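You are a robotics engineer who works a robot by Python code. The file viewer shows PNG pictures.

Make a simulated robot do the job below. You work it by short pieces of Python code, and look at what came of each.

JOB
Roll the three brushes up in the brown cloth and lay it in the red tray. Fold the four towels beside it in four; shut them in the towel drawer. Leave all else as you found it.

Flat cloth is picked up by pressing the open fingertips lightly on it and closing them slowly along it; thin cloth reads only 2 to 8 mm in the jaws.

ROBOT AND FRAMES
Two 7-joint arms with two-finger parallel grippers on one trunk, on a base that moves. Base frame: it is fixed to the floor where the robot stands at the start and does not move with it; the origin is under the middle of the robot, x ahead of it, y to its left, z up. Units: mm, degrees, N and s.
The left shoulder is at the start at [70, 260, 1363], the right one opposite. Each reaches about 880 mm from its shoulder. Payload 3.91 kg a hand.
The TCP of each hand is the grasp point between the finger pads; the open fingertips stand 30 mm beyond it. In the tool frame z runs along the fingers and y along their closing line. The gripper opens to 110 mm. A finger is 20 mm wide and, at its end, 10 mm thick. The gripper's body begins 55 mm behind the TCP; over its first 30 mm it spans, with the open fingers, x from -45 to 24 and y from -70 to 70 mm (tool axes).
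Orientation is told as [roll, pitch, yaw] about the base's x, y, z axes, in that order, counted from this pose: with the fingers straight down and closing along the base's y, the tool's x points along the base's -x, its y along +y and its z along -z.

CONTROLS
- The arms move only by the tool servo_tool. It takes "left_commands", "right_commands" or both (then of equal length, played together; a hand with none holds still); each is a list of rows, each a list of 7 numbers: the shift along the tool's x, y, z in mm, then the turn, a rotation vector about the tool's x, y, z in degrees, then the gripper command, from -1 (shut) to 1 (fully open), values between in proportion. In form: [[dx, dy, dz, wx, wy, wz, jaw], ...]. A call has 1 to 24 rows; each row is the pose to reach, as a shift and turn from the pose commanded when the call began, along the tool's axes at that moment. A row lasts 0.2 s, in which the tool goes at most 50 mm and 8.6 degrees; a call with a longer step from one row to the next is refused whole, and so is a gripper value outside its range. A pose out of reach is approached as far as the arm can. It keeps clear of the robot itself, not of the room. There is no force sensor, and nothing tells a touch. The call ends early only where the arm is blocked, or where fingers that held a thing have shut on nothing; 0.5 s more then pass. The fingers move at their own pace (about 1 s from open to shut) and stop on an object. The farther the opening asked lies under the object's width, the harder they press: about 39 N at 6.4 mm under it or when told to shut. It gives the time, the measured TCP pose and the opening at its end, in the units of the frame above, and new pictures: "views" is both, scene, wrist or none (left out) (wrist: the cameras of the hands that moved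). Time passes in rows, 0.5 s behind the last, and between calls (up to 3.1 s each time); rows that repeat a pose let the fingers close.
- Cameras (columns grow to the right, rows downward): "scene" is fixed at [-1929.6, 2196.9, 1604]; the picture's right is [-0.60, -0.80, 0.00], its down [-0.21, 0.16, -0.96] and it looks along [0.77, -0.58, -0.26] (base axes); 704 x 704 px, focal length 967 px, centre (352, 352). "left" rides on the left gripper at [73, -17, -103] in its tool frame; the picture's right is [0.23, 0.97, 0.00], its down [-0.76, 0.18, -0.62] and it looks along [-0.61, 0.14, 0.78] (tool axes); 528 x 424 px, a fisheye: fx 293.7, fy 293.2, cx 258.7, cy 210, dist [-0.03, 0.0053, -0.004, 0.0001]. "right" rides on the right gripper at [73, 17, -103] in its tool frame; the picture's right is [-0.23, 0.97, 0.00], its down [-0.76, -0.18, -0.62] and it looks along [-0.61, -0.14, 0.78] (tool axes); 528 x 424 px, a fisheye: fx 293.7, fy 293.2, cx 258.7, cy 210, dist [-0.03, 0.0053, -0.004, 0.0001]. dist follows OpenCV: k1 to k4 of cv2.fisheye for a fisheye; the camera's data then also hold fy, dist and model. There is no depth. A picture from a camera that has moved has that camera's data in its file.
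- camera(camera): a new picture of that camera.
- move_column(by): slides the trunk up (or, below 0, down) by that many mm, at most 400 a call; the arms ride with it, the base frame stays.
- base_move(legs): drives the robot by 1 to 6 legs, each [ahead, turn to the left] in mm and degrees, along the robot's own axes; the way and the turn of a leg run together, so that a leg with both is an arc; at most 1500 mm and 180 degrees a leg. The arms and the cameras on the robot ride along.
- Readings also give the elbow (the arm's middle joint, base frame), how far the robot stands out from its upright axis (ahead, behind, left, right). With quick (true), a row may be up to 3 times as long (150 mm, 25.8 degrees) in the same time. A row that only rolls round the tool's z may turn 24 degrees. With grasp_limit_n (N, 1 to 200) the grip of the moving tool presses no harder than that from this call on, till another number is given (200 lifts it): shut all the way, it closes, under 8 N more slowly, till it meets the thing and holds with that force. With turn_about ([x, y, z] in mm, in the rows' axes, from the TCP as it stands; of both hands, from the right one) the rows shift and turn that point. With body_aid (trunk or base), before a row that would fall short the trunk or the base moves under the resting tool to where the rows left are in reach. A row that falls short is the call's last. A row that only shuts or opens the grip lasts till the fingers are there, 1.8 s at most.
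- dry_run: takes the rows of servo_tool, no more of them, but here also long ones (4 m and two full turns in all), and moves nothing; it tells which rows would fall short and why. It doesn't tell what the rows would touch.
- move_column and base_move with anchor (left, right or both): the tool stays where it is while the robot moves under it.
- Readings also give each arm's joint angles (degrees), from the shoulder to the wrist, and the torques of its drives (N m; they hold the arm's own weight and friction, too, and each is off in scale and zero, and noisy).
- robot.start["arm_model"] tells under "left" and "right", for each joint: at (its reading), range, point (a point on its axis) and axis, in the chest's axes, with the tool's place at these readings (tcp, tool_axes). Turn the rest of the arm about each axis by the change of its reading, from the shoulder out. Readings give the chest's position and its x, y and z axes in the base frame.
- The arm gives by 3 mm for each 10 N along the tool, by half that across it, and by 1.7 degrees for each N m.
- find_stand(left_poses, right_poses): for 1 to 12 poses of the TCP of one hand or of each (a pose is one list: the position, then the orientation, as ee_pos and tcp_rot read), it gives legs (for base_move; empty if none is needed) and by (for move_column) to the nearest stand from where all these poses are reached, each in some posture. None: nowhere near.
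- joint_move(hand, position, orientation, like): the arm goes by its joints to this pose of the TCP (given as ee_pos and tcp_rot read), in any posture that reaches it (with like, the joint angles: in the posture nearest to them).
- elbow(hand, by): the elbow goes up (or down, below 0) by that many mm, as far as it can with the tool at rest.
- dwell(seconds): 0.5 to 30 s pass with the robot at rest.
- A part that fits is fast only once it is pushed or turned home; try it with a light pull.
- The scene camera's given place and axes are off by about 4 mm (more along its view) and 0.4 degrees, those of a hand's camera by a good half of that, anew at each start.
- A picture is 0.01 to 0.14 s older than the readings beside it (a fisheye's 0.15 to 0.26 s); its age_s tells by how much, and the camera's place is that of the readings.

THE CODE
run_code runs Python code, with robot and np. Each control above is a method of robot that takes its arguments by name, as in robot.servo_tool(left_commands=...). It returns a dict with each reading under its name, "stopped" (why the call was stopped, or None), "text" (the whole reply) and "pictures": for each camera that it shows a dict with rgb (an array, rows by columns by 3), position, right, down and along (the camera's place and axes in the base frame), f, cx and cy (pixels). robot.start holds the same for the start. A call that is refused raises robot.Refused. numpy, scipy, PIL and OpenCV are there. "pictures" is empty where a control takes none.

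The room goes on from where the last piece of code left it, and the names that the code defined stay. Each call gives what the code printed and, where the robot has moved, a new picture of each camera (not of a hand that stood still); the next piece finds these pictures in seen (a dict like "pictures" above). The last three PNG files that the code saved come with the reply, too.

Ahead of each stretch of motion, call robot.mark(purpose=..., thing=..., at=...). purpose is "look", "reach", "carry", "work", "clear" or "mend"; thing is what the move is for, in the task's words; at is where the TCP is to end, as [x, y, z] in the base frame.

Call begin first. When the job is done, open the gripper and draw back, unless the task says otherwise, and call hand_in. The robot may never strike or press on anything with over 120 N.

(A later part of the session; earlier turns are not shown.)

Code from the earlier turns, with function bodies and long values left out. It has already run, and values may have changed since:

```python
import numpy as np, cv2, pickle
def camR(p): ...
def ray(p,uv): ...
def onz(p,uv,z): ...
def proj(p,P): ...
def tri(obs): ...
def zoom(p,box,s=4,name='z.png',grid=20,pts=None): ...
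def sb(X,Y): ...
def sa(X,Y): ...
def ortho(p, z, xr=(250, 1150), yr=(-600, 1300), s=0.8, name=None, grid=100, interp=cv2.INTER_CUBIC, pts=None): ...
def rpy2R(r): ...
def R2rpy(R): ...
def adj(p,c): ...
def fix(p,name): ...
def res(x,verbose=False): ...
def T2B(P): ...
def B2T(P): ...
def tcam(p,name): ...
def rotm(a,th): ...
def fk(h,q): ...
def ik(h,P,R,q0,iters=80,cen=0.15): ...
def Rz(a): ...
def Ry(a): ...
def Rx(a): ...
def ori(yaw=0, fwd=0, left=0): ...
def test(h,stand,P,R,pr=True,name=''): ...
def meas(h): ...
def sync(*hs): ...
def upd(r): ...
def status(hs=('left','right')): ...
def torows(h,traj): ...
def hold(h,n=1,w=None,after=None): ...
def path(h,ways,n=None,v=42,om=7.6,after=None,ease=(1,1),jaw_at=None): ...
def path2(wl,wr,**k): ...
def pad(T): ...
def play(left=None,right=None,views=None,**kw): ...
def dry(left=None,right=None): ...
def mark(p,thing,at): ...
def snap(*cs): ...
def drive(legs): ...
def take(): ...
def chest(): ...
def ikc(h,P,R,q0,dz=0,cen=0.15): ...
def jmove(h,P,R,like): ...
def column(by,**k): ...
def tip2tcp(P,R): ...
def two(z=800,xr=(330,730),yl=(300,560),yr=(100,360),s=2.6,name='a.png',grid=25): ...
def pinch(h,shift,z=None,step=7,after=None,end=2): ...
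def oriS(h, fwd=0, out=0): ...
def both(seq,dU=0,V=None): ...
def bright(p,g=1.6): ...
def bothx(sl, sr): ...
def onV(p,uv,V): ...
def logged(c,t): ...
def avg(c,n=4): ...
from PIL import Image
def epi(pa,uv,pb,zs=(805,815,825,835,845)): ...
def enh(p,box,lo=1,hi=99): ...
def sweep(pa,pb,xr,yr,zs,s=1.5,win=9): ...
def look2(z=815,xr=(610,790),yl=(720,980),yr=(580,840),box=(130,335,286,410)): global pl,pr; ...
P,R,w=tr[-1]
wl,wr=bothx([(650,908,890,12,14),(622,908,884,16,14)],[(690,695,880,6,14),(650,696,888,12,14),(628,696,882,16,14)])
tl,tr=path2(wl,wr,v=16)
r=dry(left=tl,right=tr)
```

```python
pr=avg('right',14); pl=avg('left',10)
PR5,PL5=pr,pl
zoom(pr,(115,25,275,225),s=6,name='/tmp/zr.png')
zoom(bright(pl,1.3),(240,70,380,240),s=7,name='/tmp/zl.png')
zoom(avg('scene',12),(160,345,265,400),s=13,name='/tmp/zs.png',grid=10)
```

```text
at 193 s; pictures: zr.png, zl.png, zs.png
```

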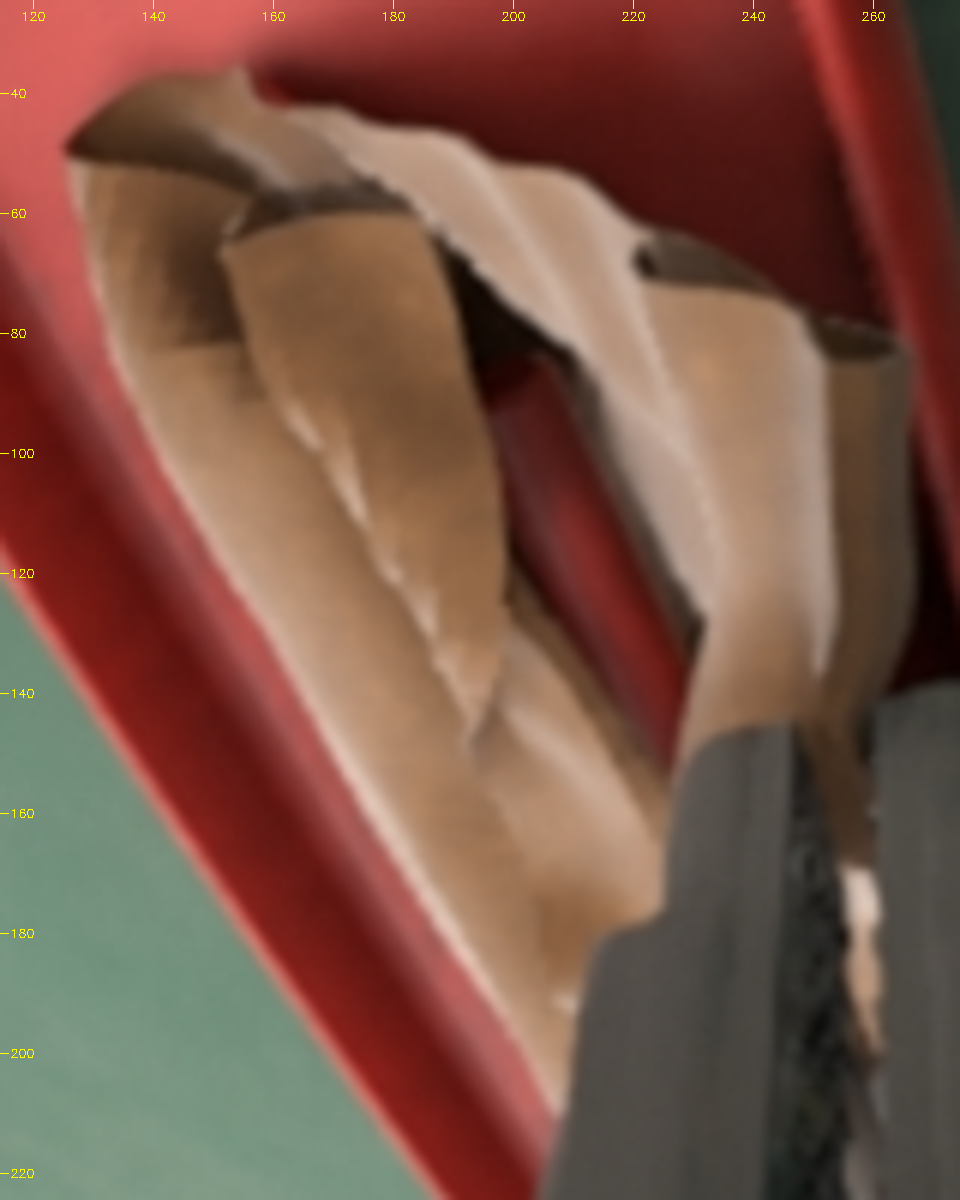

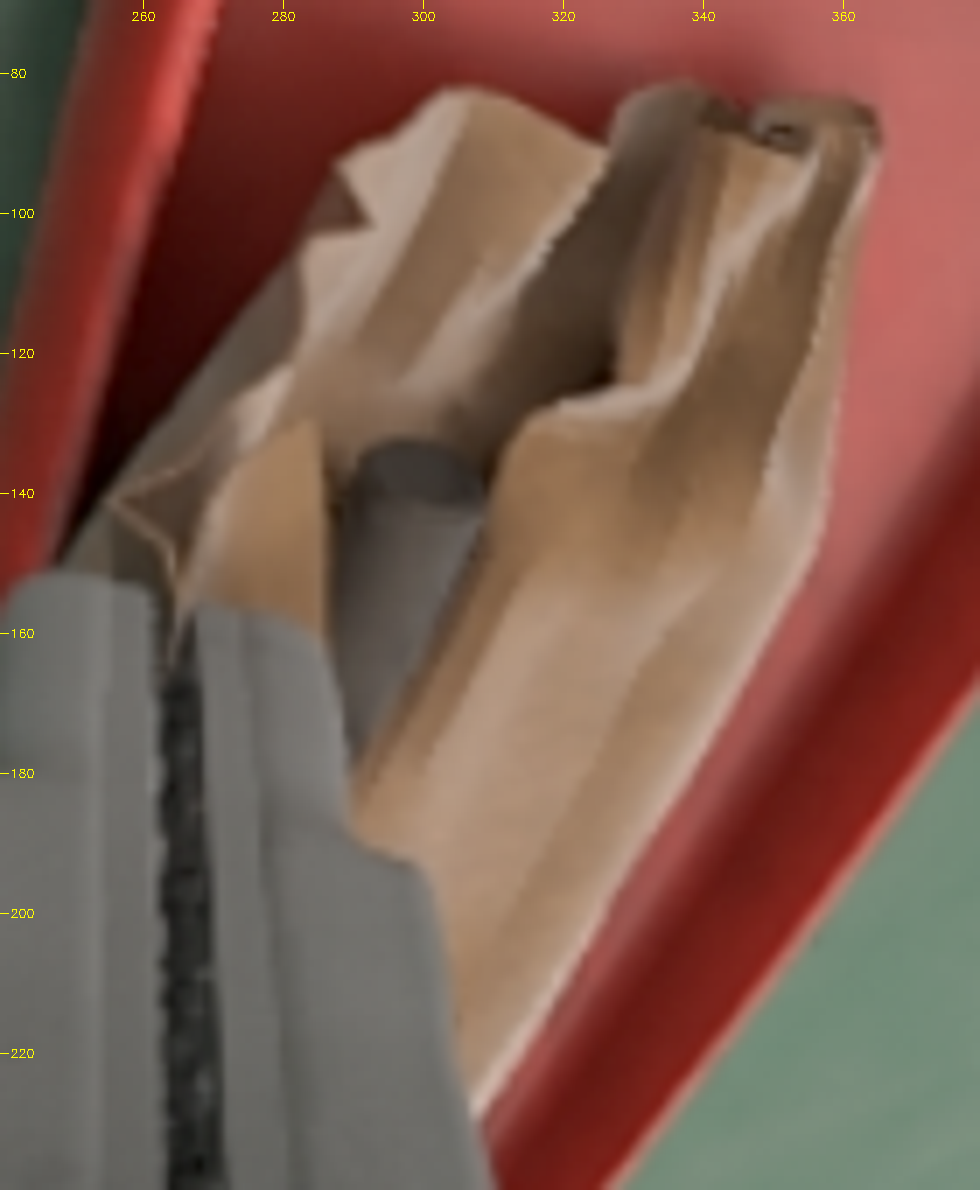

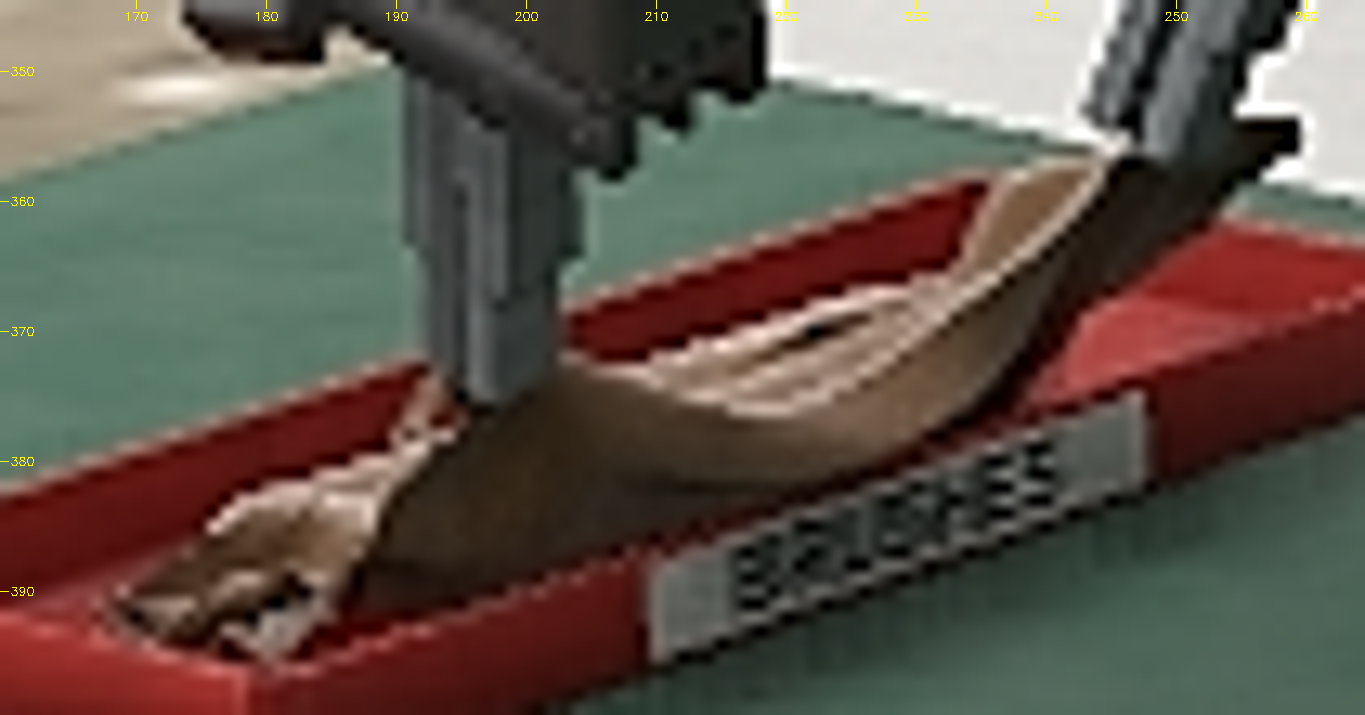

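```python
wl,wr=bothx([(592,909,858,20,13),(572,910,830,24,12),(562,910,814,26,12)],[(596,693,858,20,14),(574,690,830,24,13),(562,688,814,26,13)])
tl,tr=path2(wl,wr,v=18)
r=dry(left=tl,right=tr); assert 'every row' in r['text']
mark('mend','outer flap of the brown cloth',wr[-1][0])
play(left=tl,right=tr)
status()
look2(z=822,xr=(540,780),box=(130,335,286,410))
```

```text
every row is in reach
t=194.7 stopped=None base U,V,hd=169,670,0.3 chest z=1269.9
  left [549.8 917.  839.7] d [ 0.7  0.7 -0.7] rpy [ 26.5 -10.9 -95.3] w 1.5 q [  61   55 -106  130  -33  -53   41] elb [ 443 1223 1145] tq [12.24, 4.04, 5.51, 3.72, 0.5, 0.08, -0.08]
  right [548.9 682.5 840.4] d [-0.3  1.2  0.1] rpy [-26.6 -11.8  95.8] w 5.2 q [  76   -4 -119  114  -69  -53  114] elb [ 602  464 1165] tq [17.26, -3.53, 7.07, 0.99, -0.08, -0.32, 0.1]
at 195 s; pictures: scene, right, left, left_now.png, right_now.png, o.png
```

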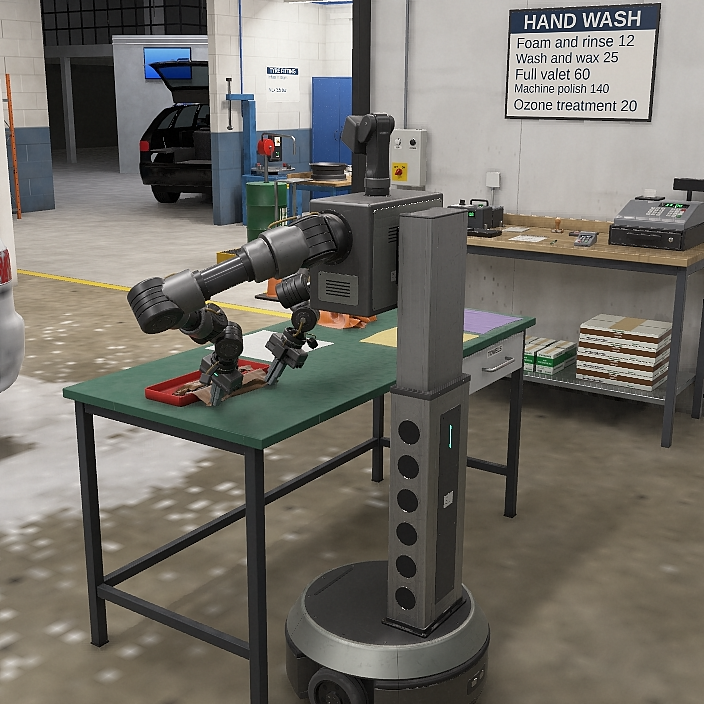

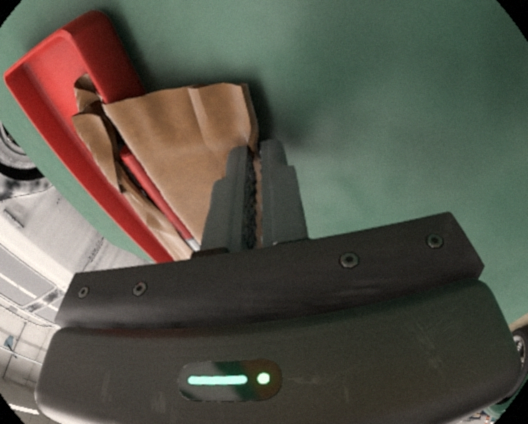

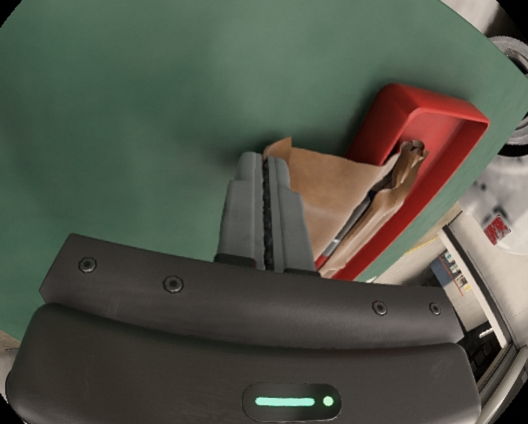

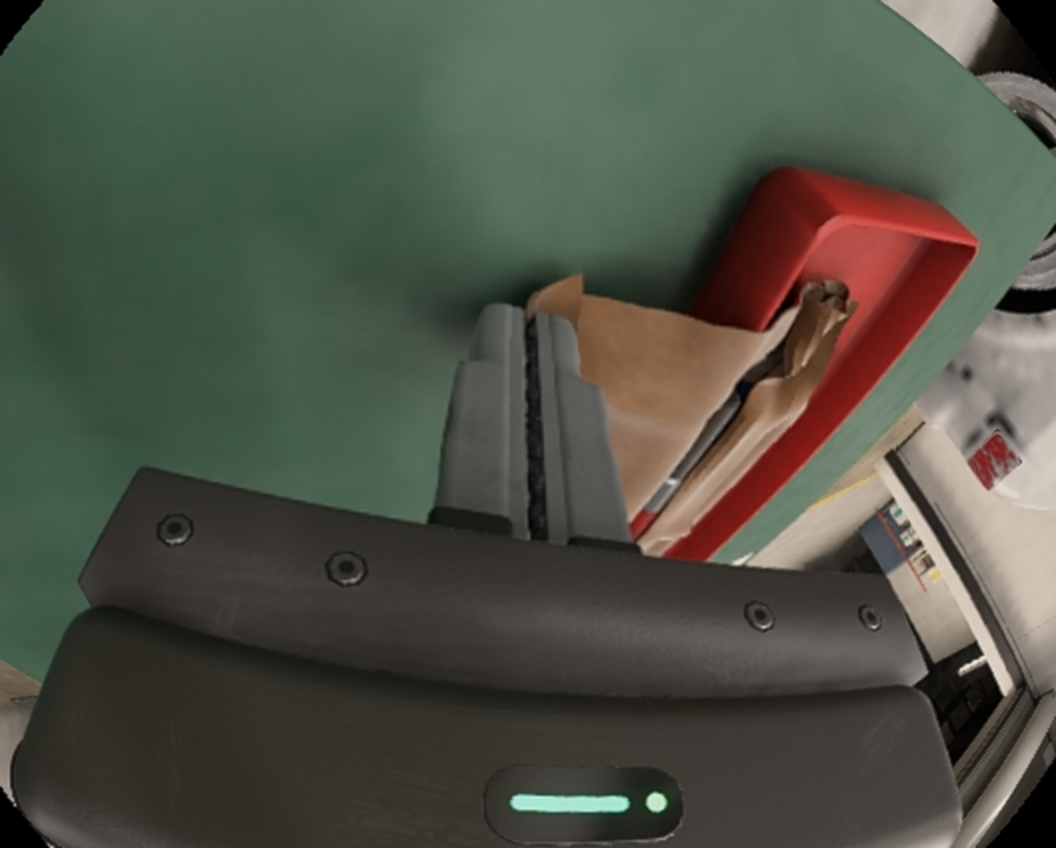

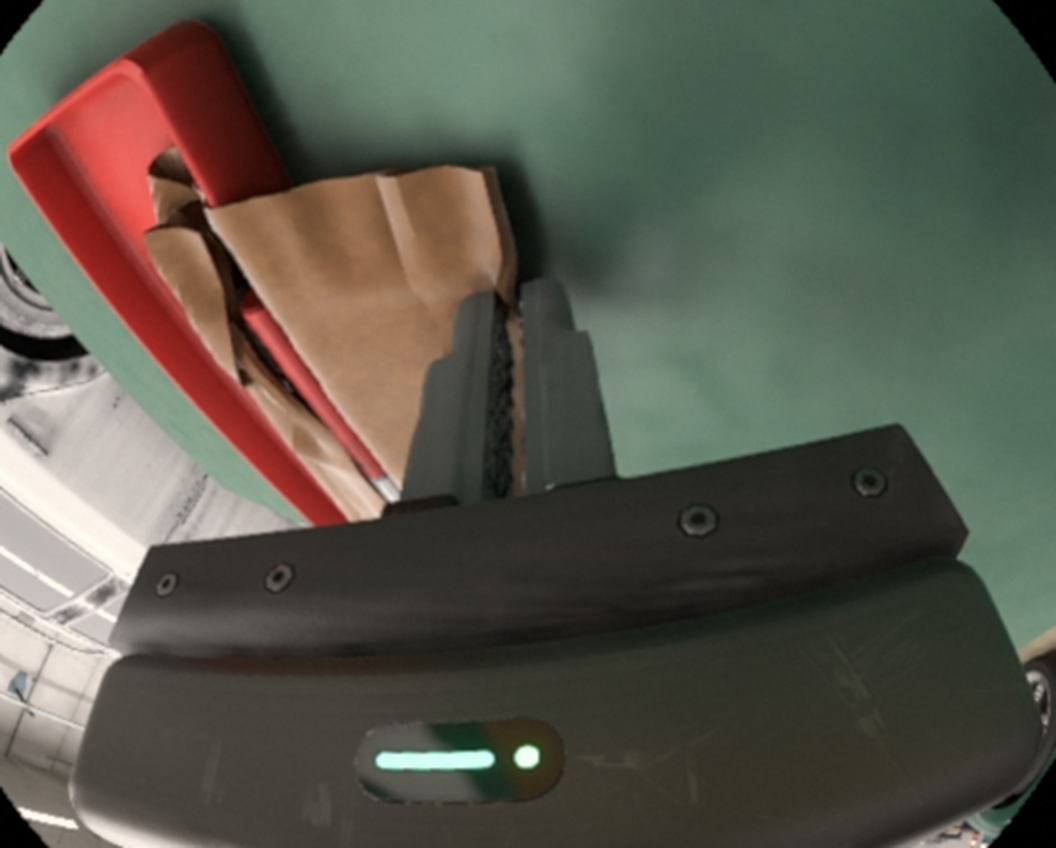

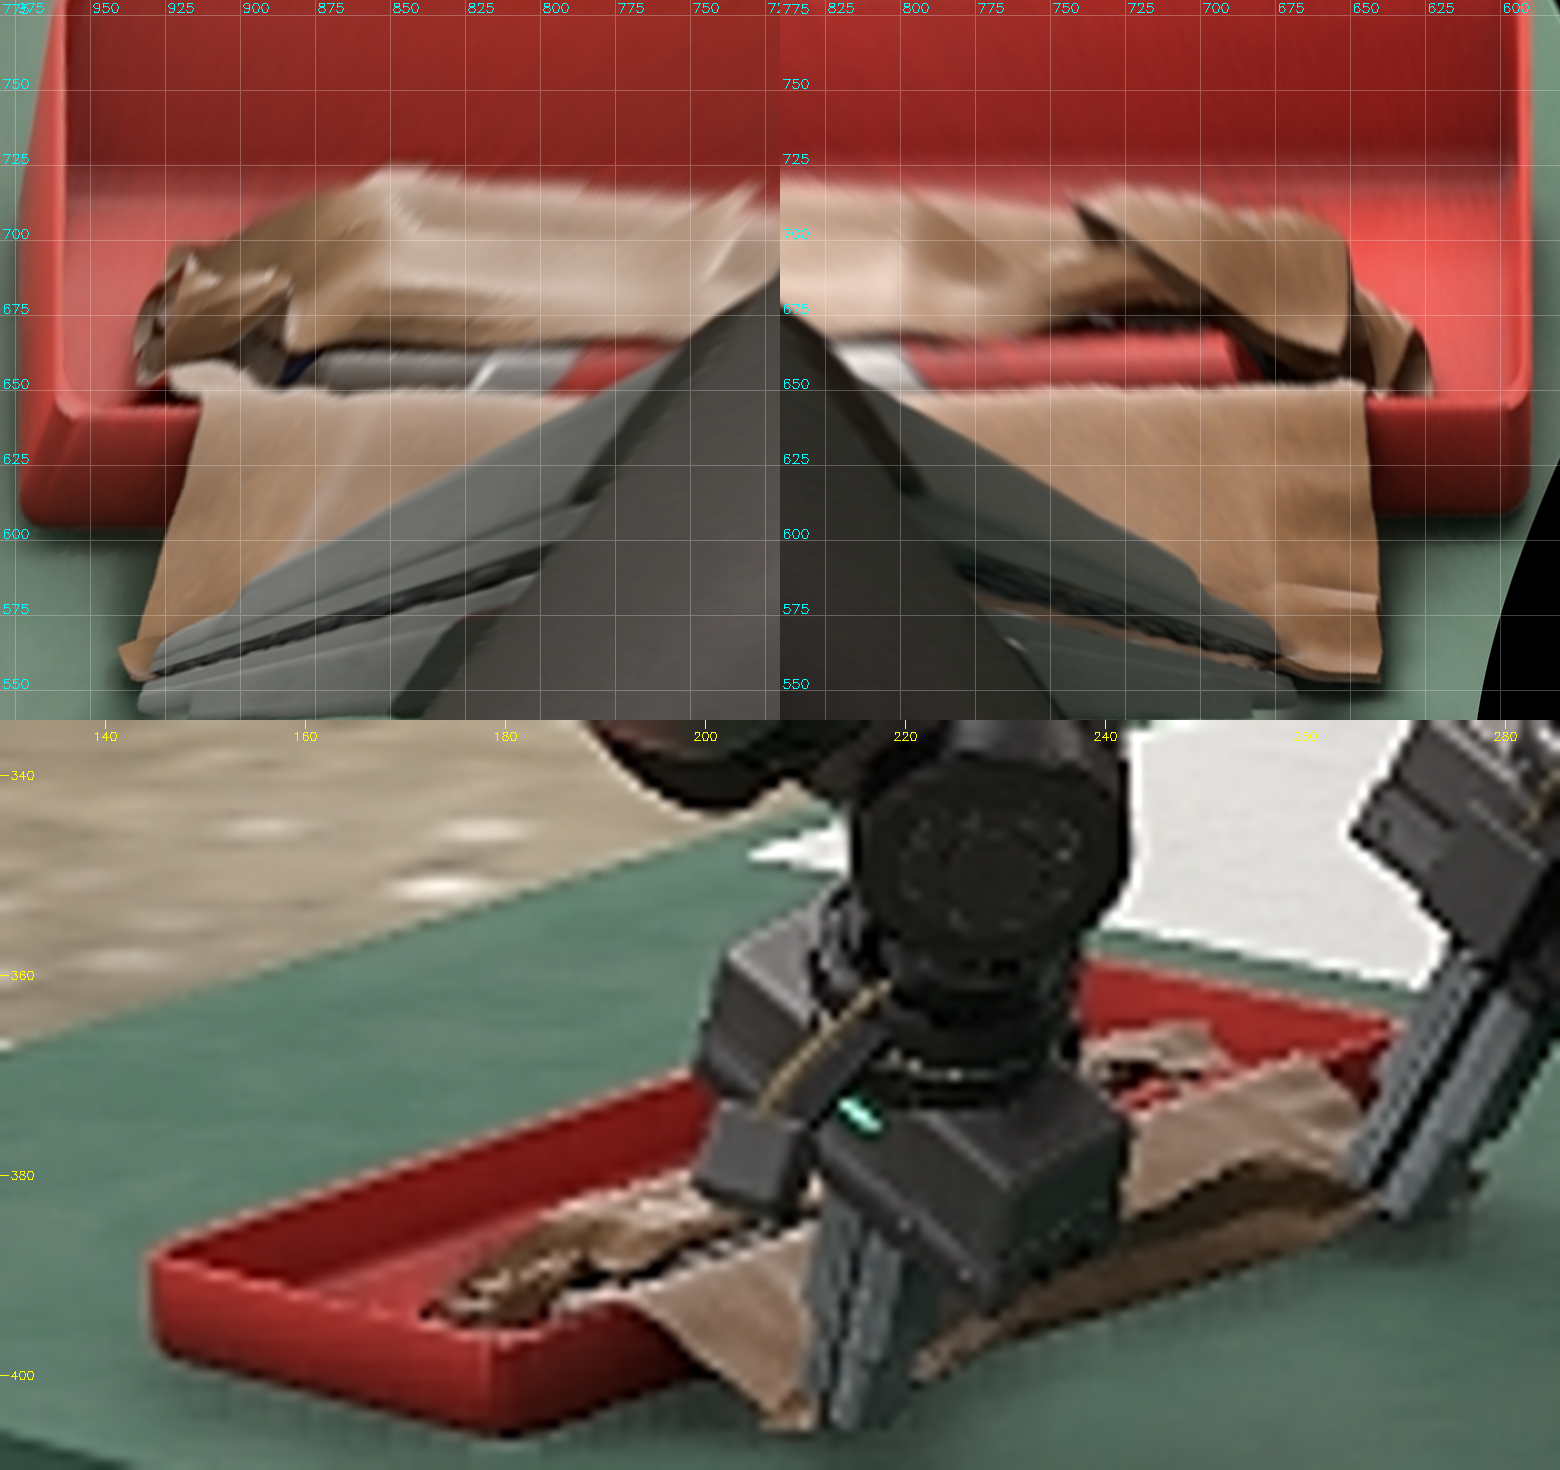

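```python
wl,wr=bothx([(561,910,814,26,12,19),(538,910,814,22,12,19),(545,910,850,14,12,22),(610,905,885,6,13,24),(678,897,885,0,14,24)],[(561,688,814,26,13,20),(538,688,814,22,13,20),(545,686,850,14,13,22),(610,680,885,6,14,24),(678,675,885,0,14,24)])
tl=[wl[0]]*2; tr=[wr[0]]*2
a,b=path2(wl[1:],wr[1:],after=(tl,tr),v=28)
tl+=a; tr+=b
r=dry(left=tl,right=tr); assert 'every row' in r['text']
mark('mend','inner end of the brown cloth',wr[-1][0])
play(left=tl,right=tr)
status()
look2(z=822,xr=(540,780))
PL6,PR6=pl,pr
```

```text
every row is in reach
t=198.0 stopped=None base U,V,hd=169,670,0.3 chest z=1268.8
  left [678.2 904.3 914.1] d [ 0.2  0.  -0. ] rpy [  0.1 -14.1 -90. ] w 24.4 q [  86   39 -105  101  -61    1   60] elb [ 544 1150 1242] tq [20.11, 0.85, 8.2, -0.01, 0.14, 0.3, 0.01]
  right [677.8 668.6 915.1] d [-0.2  0.8  1. ] rpy [  0.  -14.1  90. ] w 23.3 q [  86    9 -105   90  -61   -1   81] elb [ 618  386 1238] tq [22.15, -0.86, 8.11, -0.47, 0.59, -0.05, 0.07]
at 198 s; pictures: scene, right, left, left_now.png, right_now.png, o.png
```

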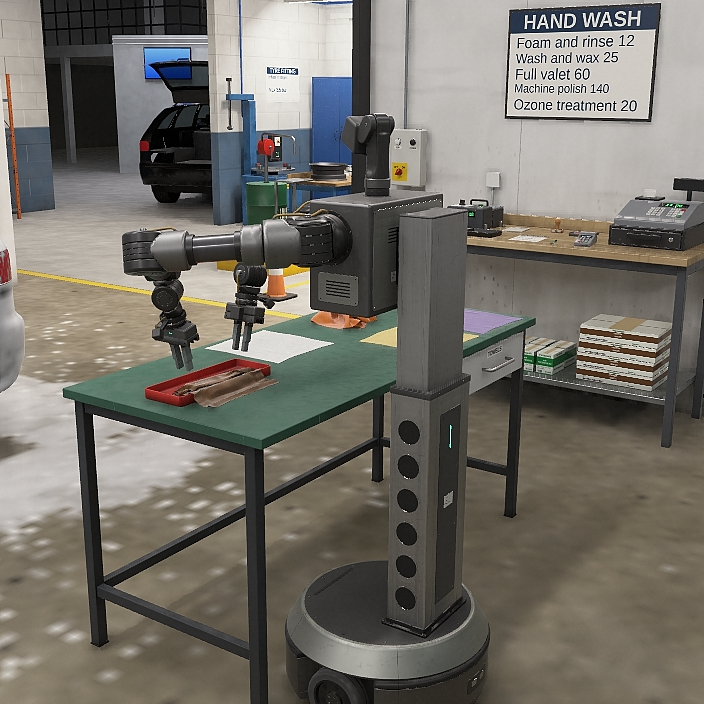

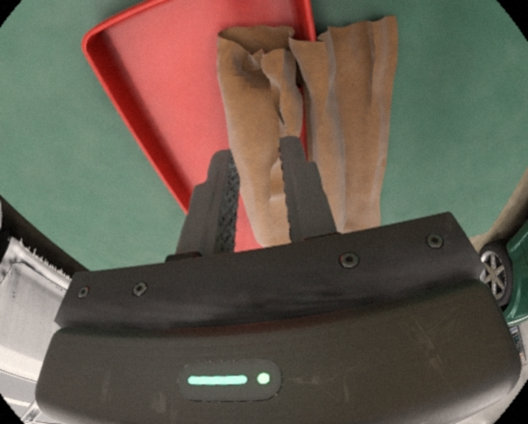

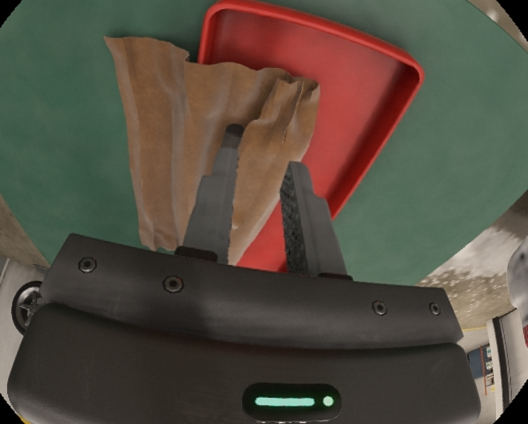

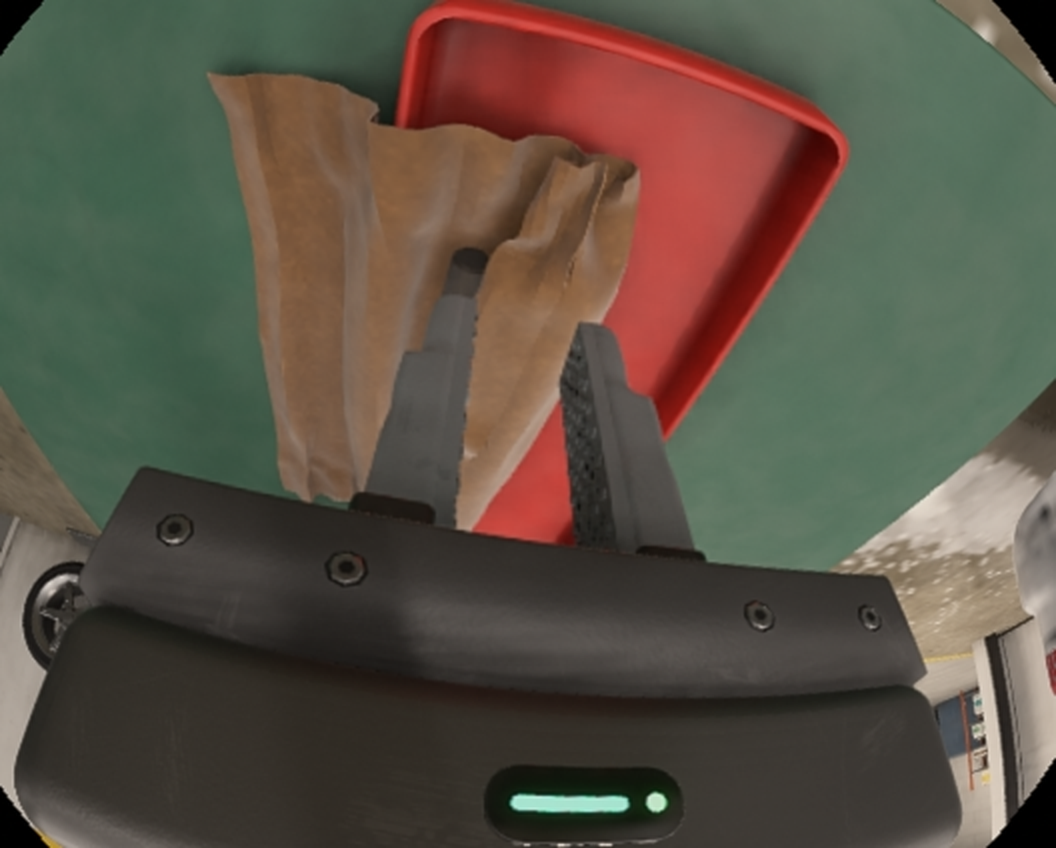

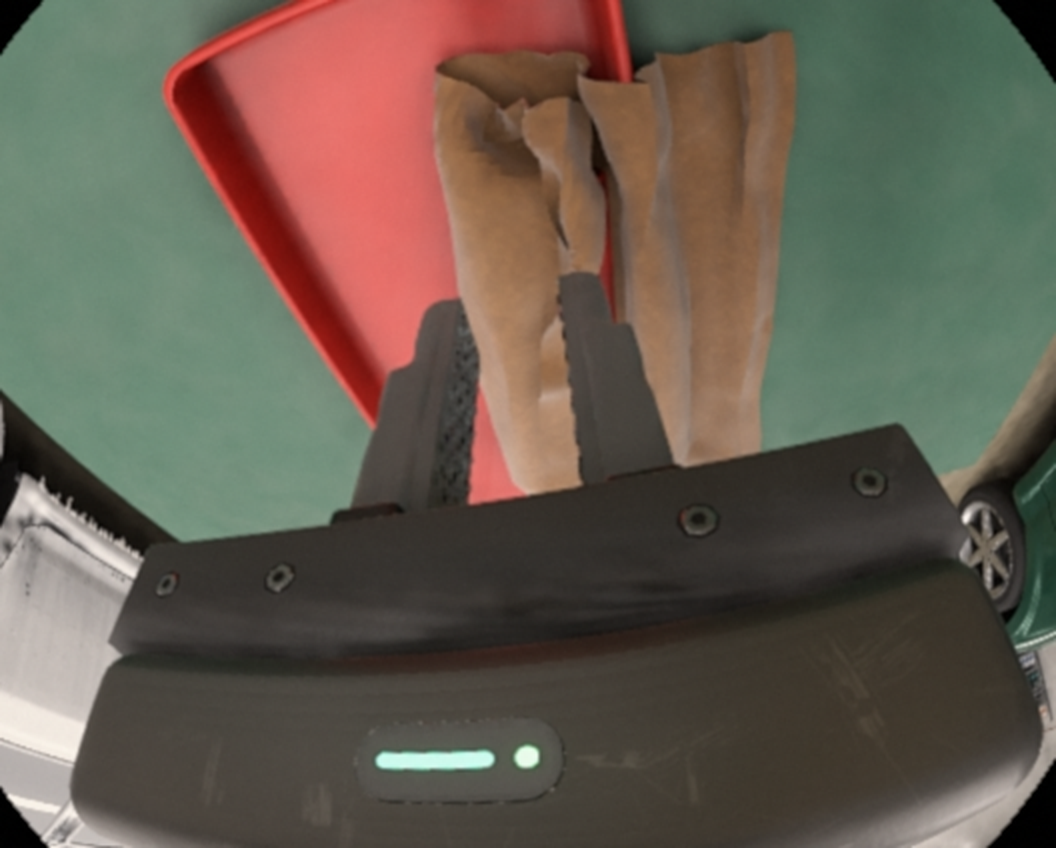

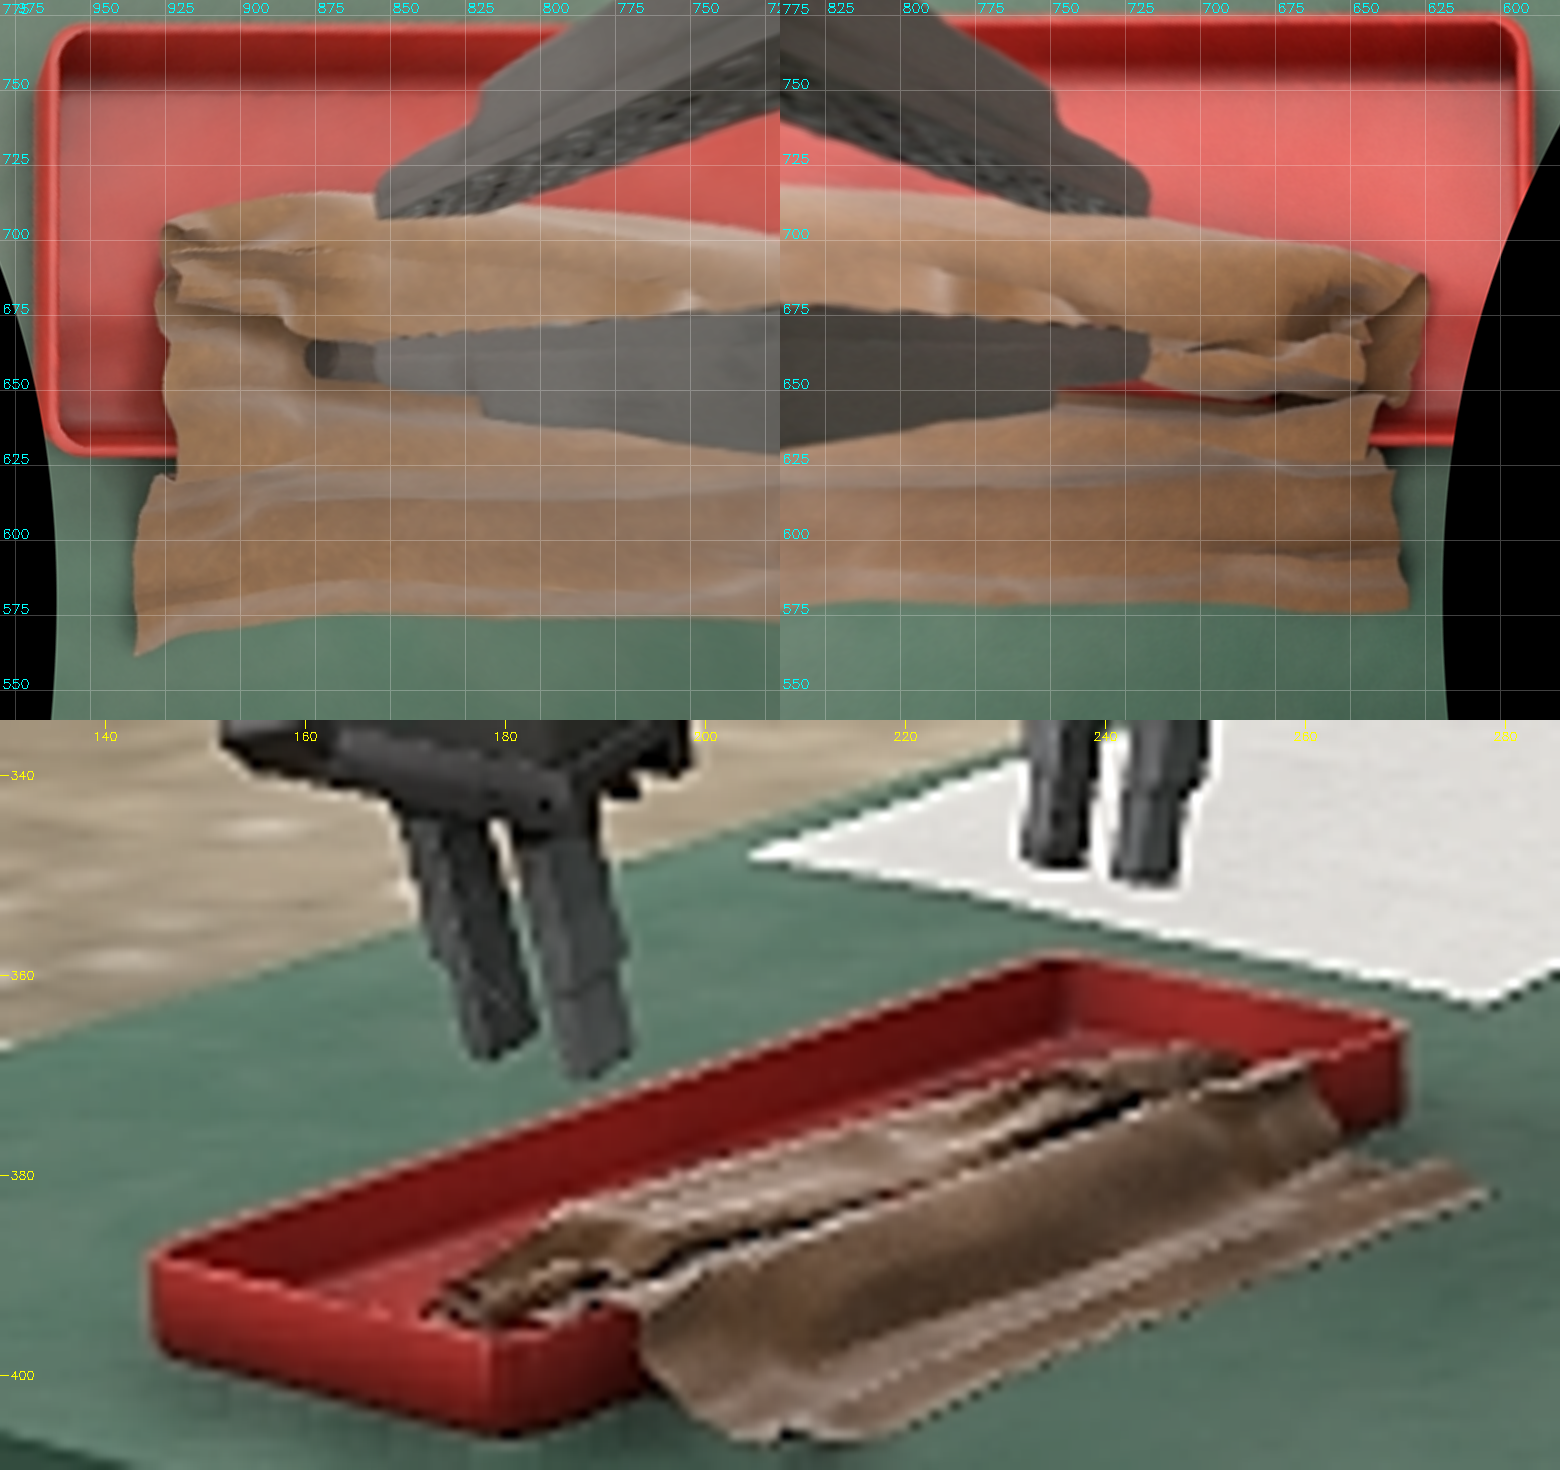

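```python
pr=avg('right',16); pl=avg('left',12); PL6,PR6=pl,pr
def enh(p,box,lo=2,hi=99):
    x0,y0,x1,y1=box; g=p['rgb'].astype(float); c=g[y0:y1,x0:x1].mean(2)
    a,b=np.percentile(c,lo),np.percentile(c,hi)
    return np.clip((g-a)/(b-a)*215+20,0,255).astype(np.uint8)
box=(210,15,330,250); zoom(enh(pr,box),box,s=5,name='/tmp/zr.png')
box=(215,60,330,270); zoom(enh(pl,box),box,s=6,name='/tmp/zl.png')
box=(215,65,325,165); zoom(enh(pl,box),box,s=10,name='/tmp/zl2.png',grid=10)
```

```text
at 198 s; pictures: zr.png, zl.png, zl2.png
```

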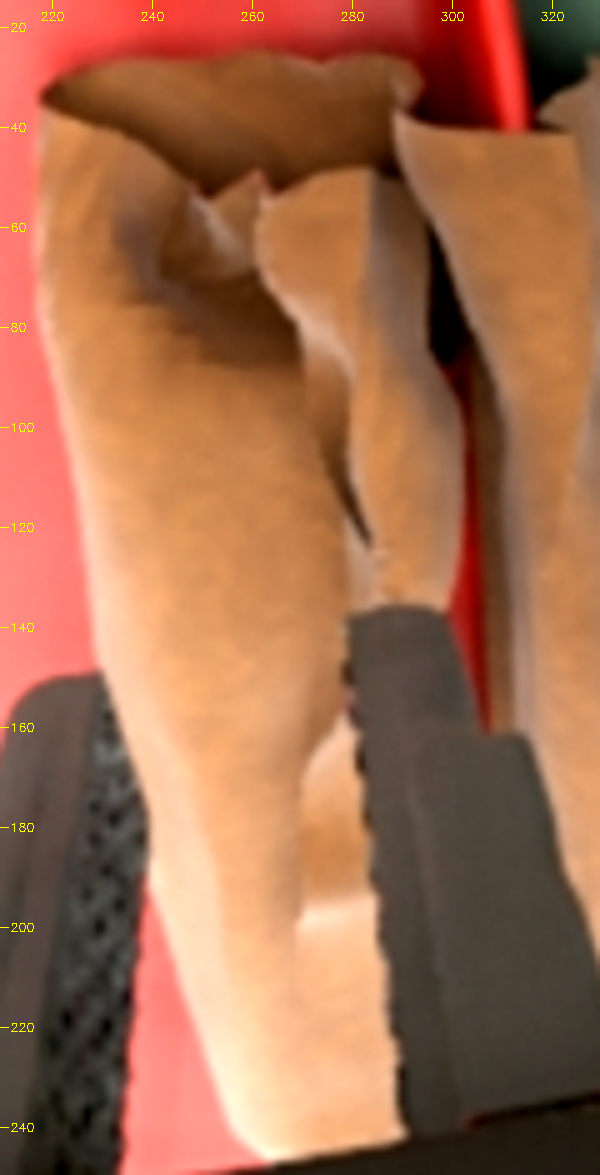

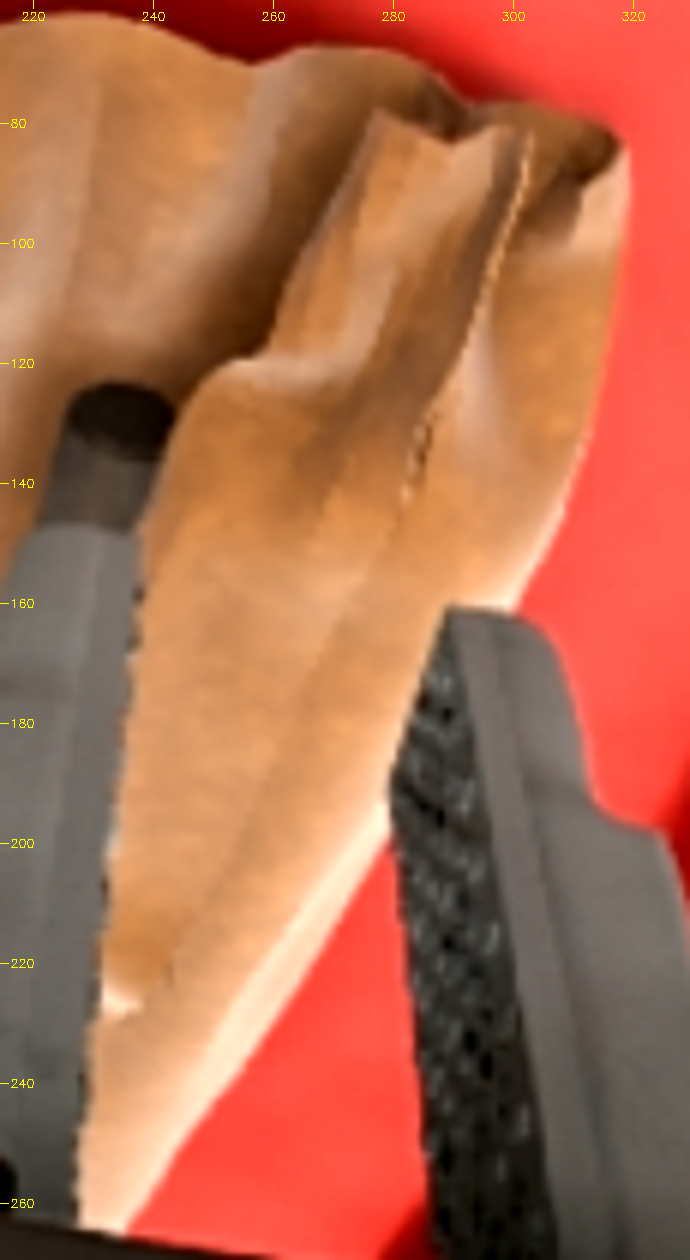

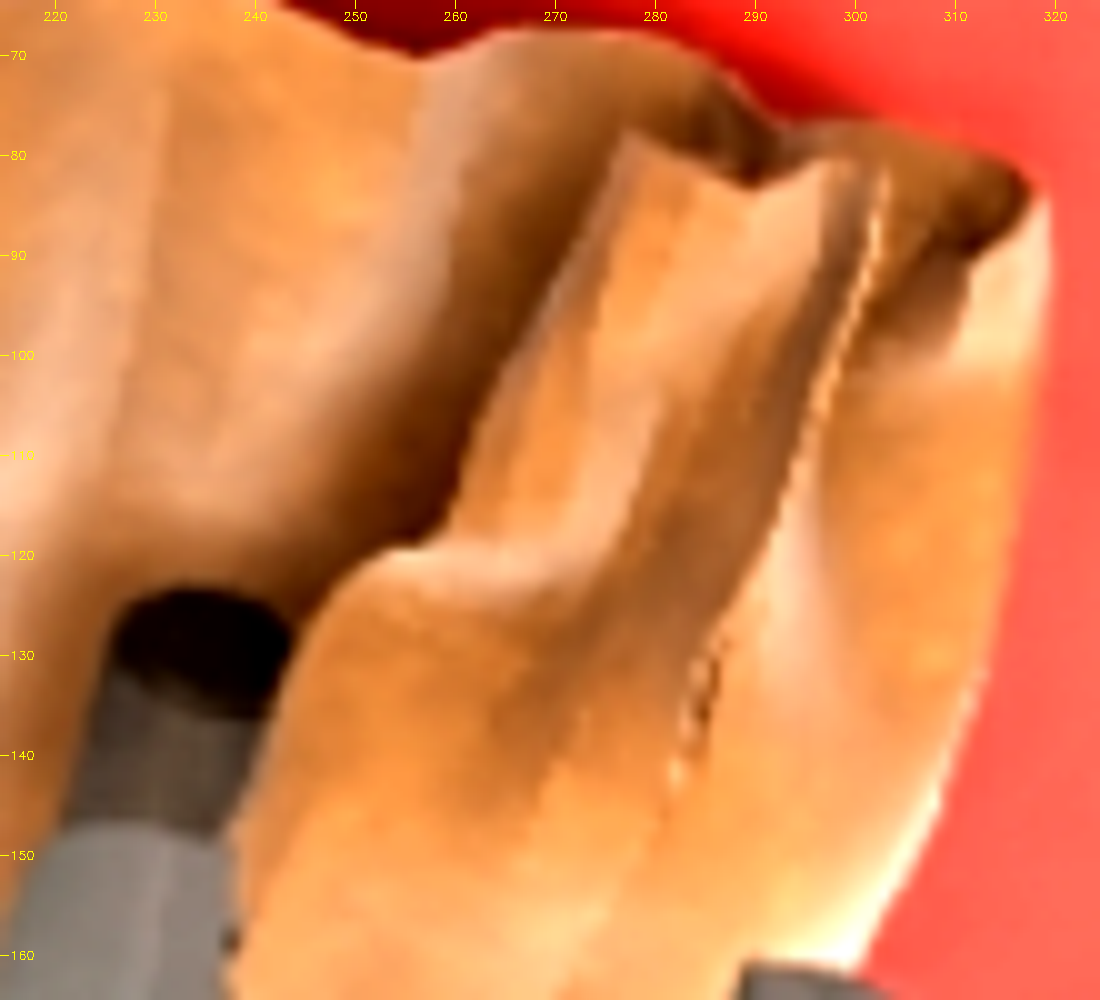

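```python
wl,wr=bothx([(700,896,856,-4,10,22)],[(666,672,862,-6,8,28)])
tl,tr=path2(wl,wr,v=20)
r=dry(left=tl,right=tr); assert 'every row' in r['text']
mark('mend','inner end of the brown cloth',wr[-1][0])
play(left=tl,right=tr)
status()
snap('left','right','scene')
pr=avg('right',16); pl=avg('left',12); PL7,PR7=pl,pr
box=(170,20,330,200); zoom(enh(pr,box),box,s=6,name='/tmp/zr.png',grid=10)
box=(190,70,330,230); zoom(enh(pl,box),box,s=7,name='/tmp/zl.png',grid=10)
ps=avg('scene',12)
zoom(ps,(165,350,270,405),s=13,name='/tmp/zs.png',grid=10)
print(PL6['position'],PL7['position'],PR6['position'],PR7['position'])
```

```text
every row is in reach
t=199.5 stopped=None base U,V,hd=169,670,0.3 chest z=1268.8
  left [702.3 901.2 885.8] d [ 0.3 -0.1  0.3] rpy [ -4.  -10.  -89.2] w 21.5 q [  85   32 -107   88  -64    5   56] elb [ 570 1109 1230] tq [21.19, 1.16, 7.49, -0.26, 0.04, 0.17, -0.02]
  right [669.1 668.7 892.1] d [0.  0.9 0.6] rpy [ 6.2 -8.  89.2] w 27.4 q [  85    3 -107   81  -65    6   79] elb [ 618  422 1229] tq [22.59, -1.79, 7.76, -1.09, 0.36, 0.04, 0.13]
[ 658.8 1002.2  992.6] [688.8 993.3 971.9] [662.6 575.5 996.8] [663.6 584.8 984.5]
at 199 s; pictures: scene, right, left, zr.png, zl.png, zs.png
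```

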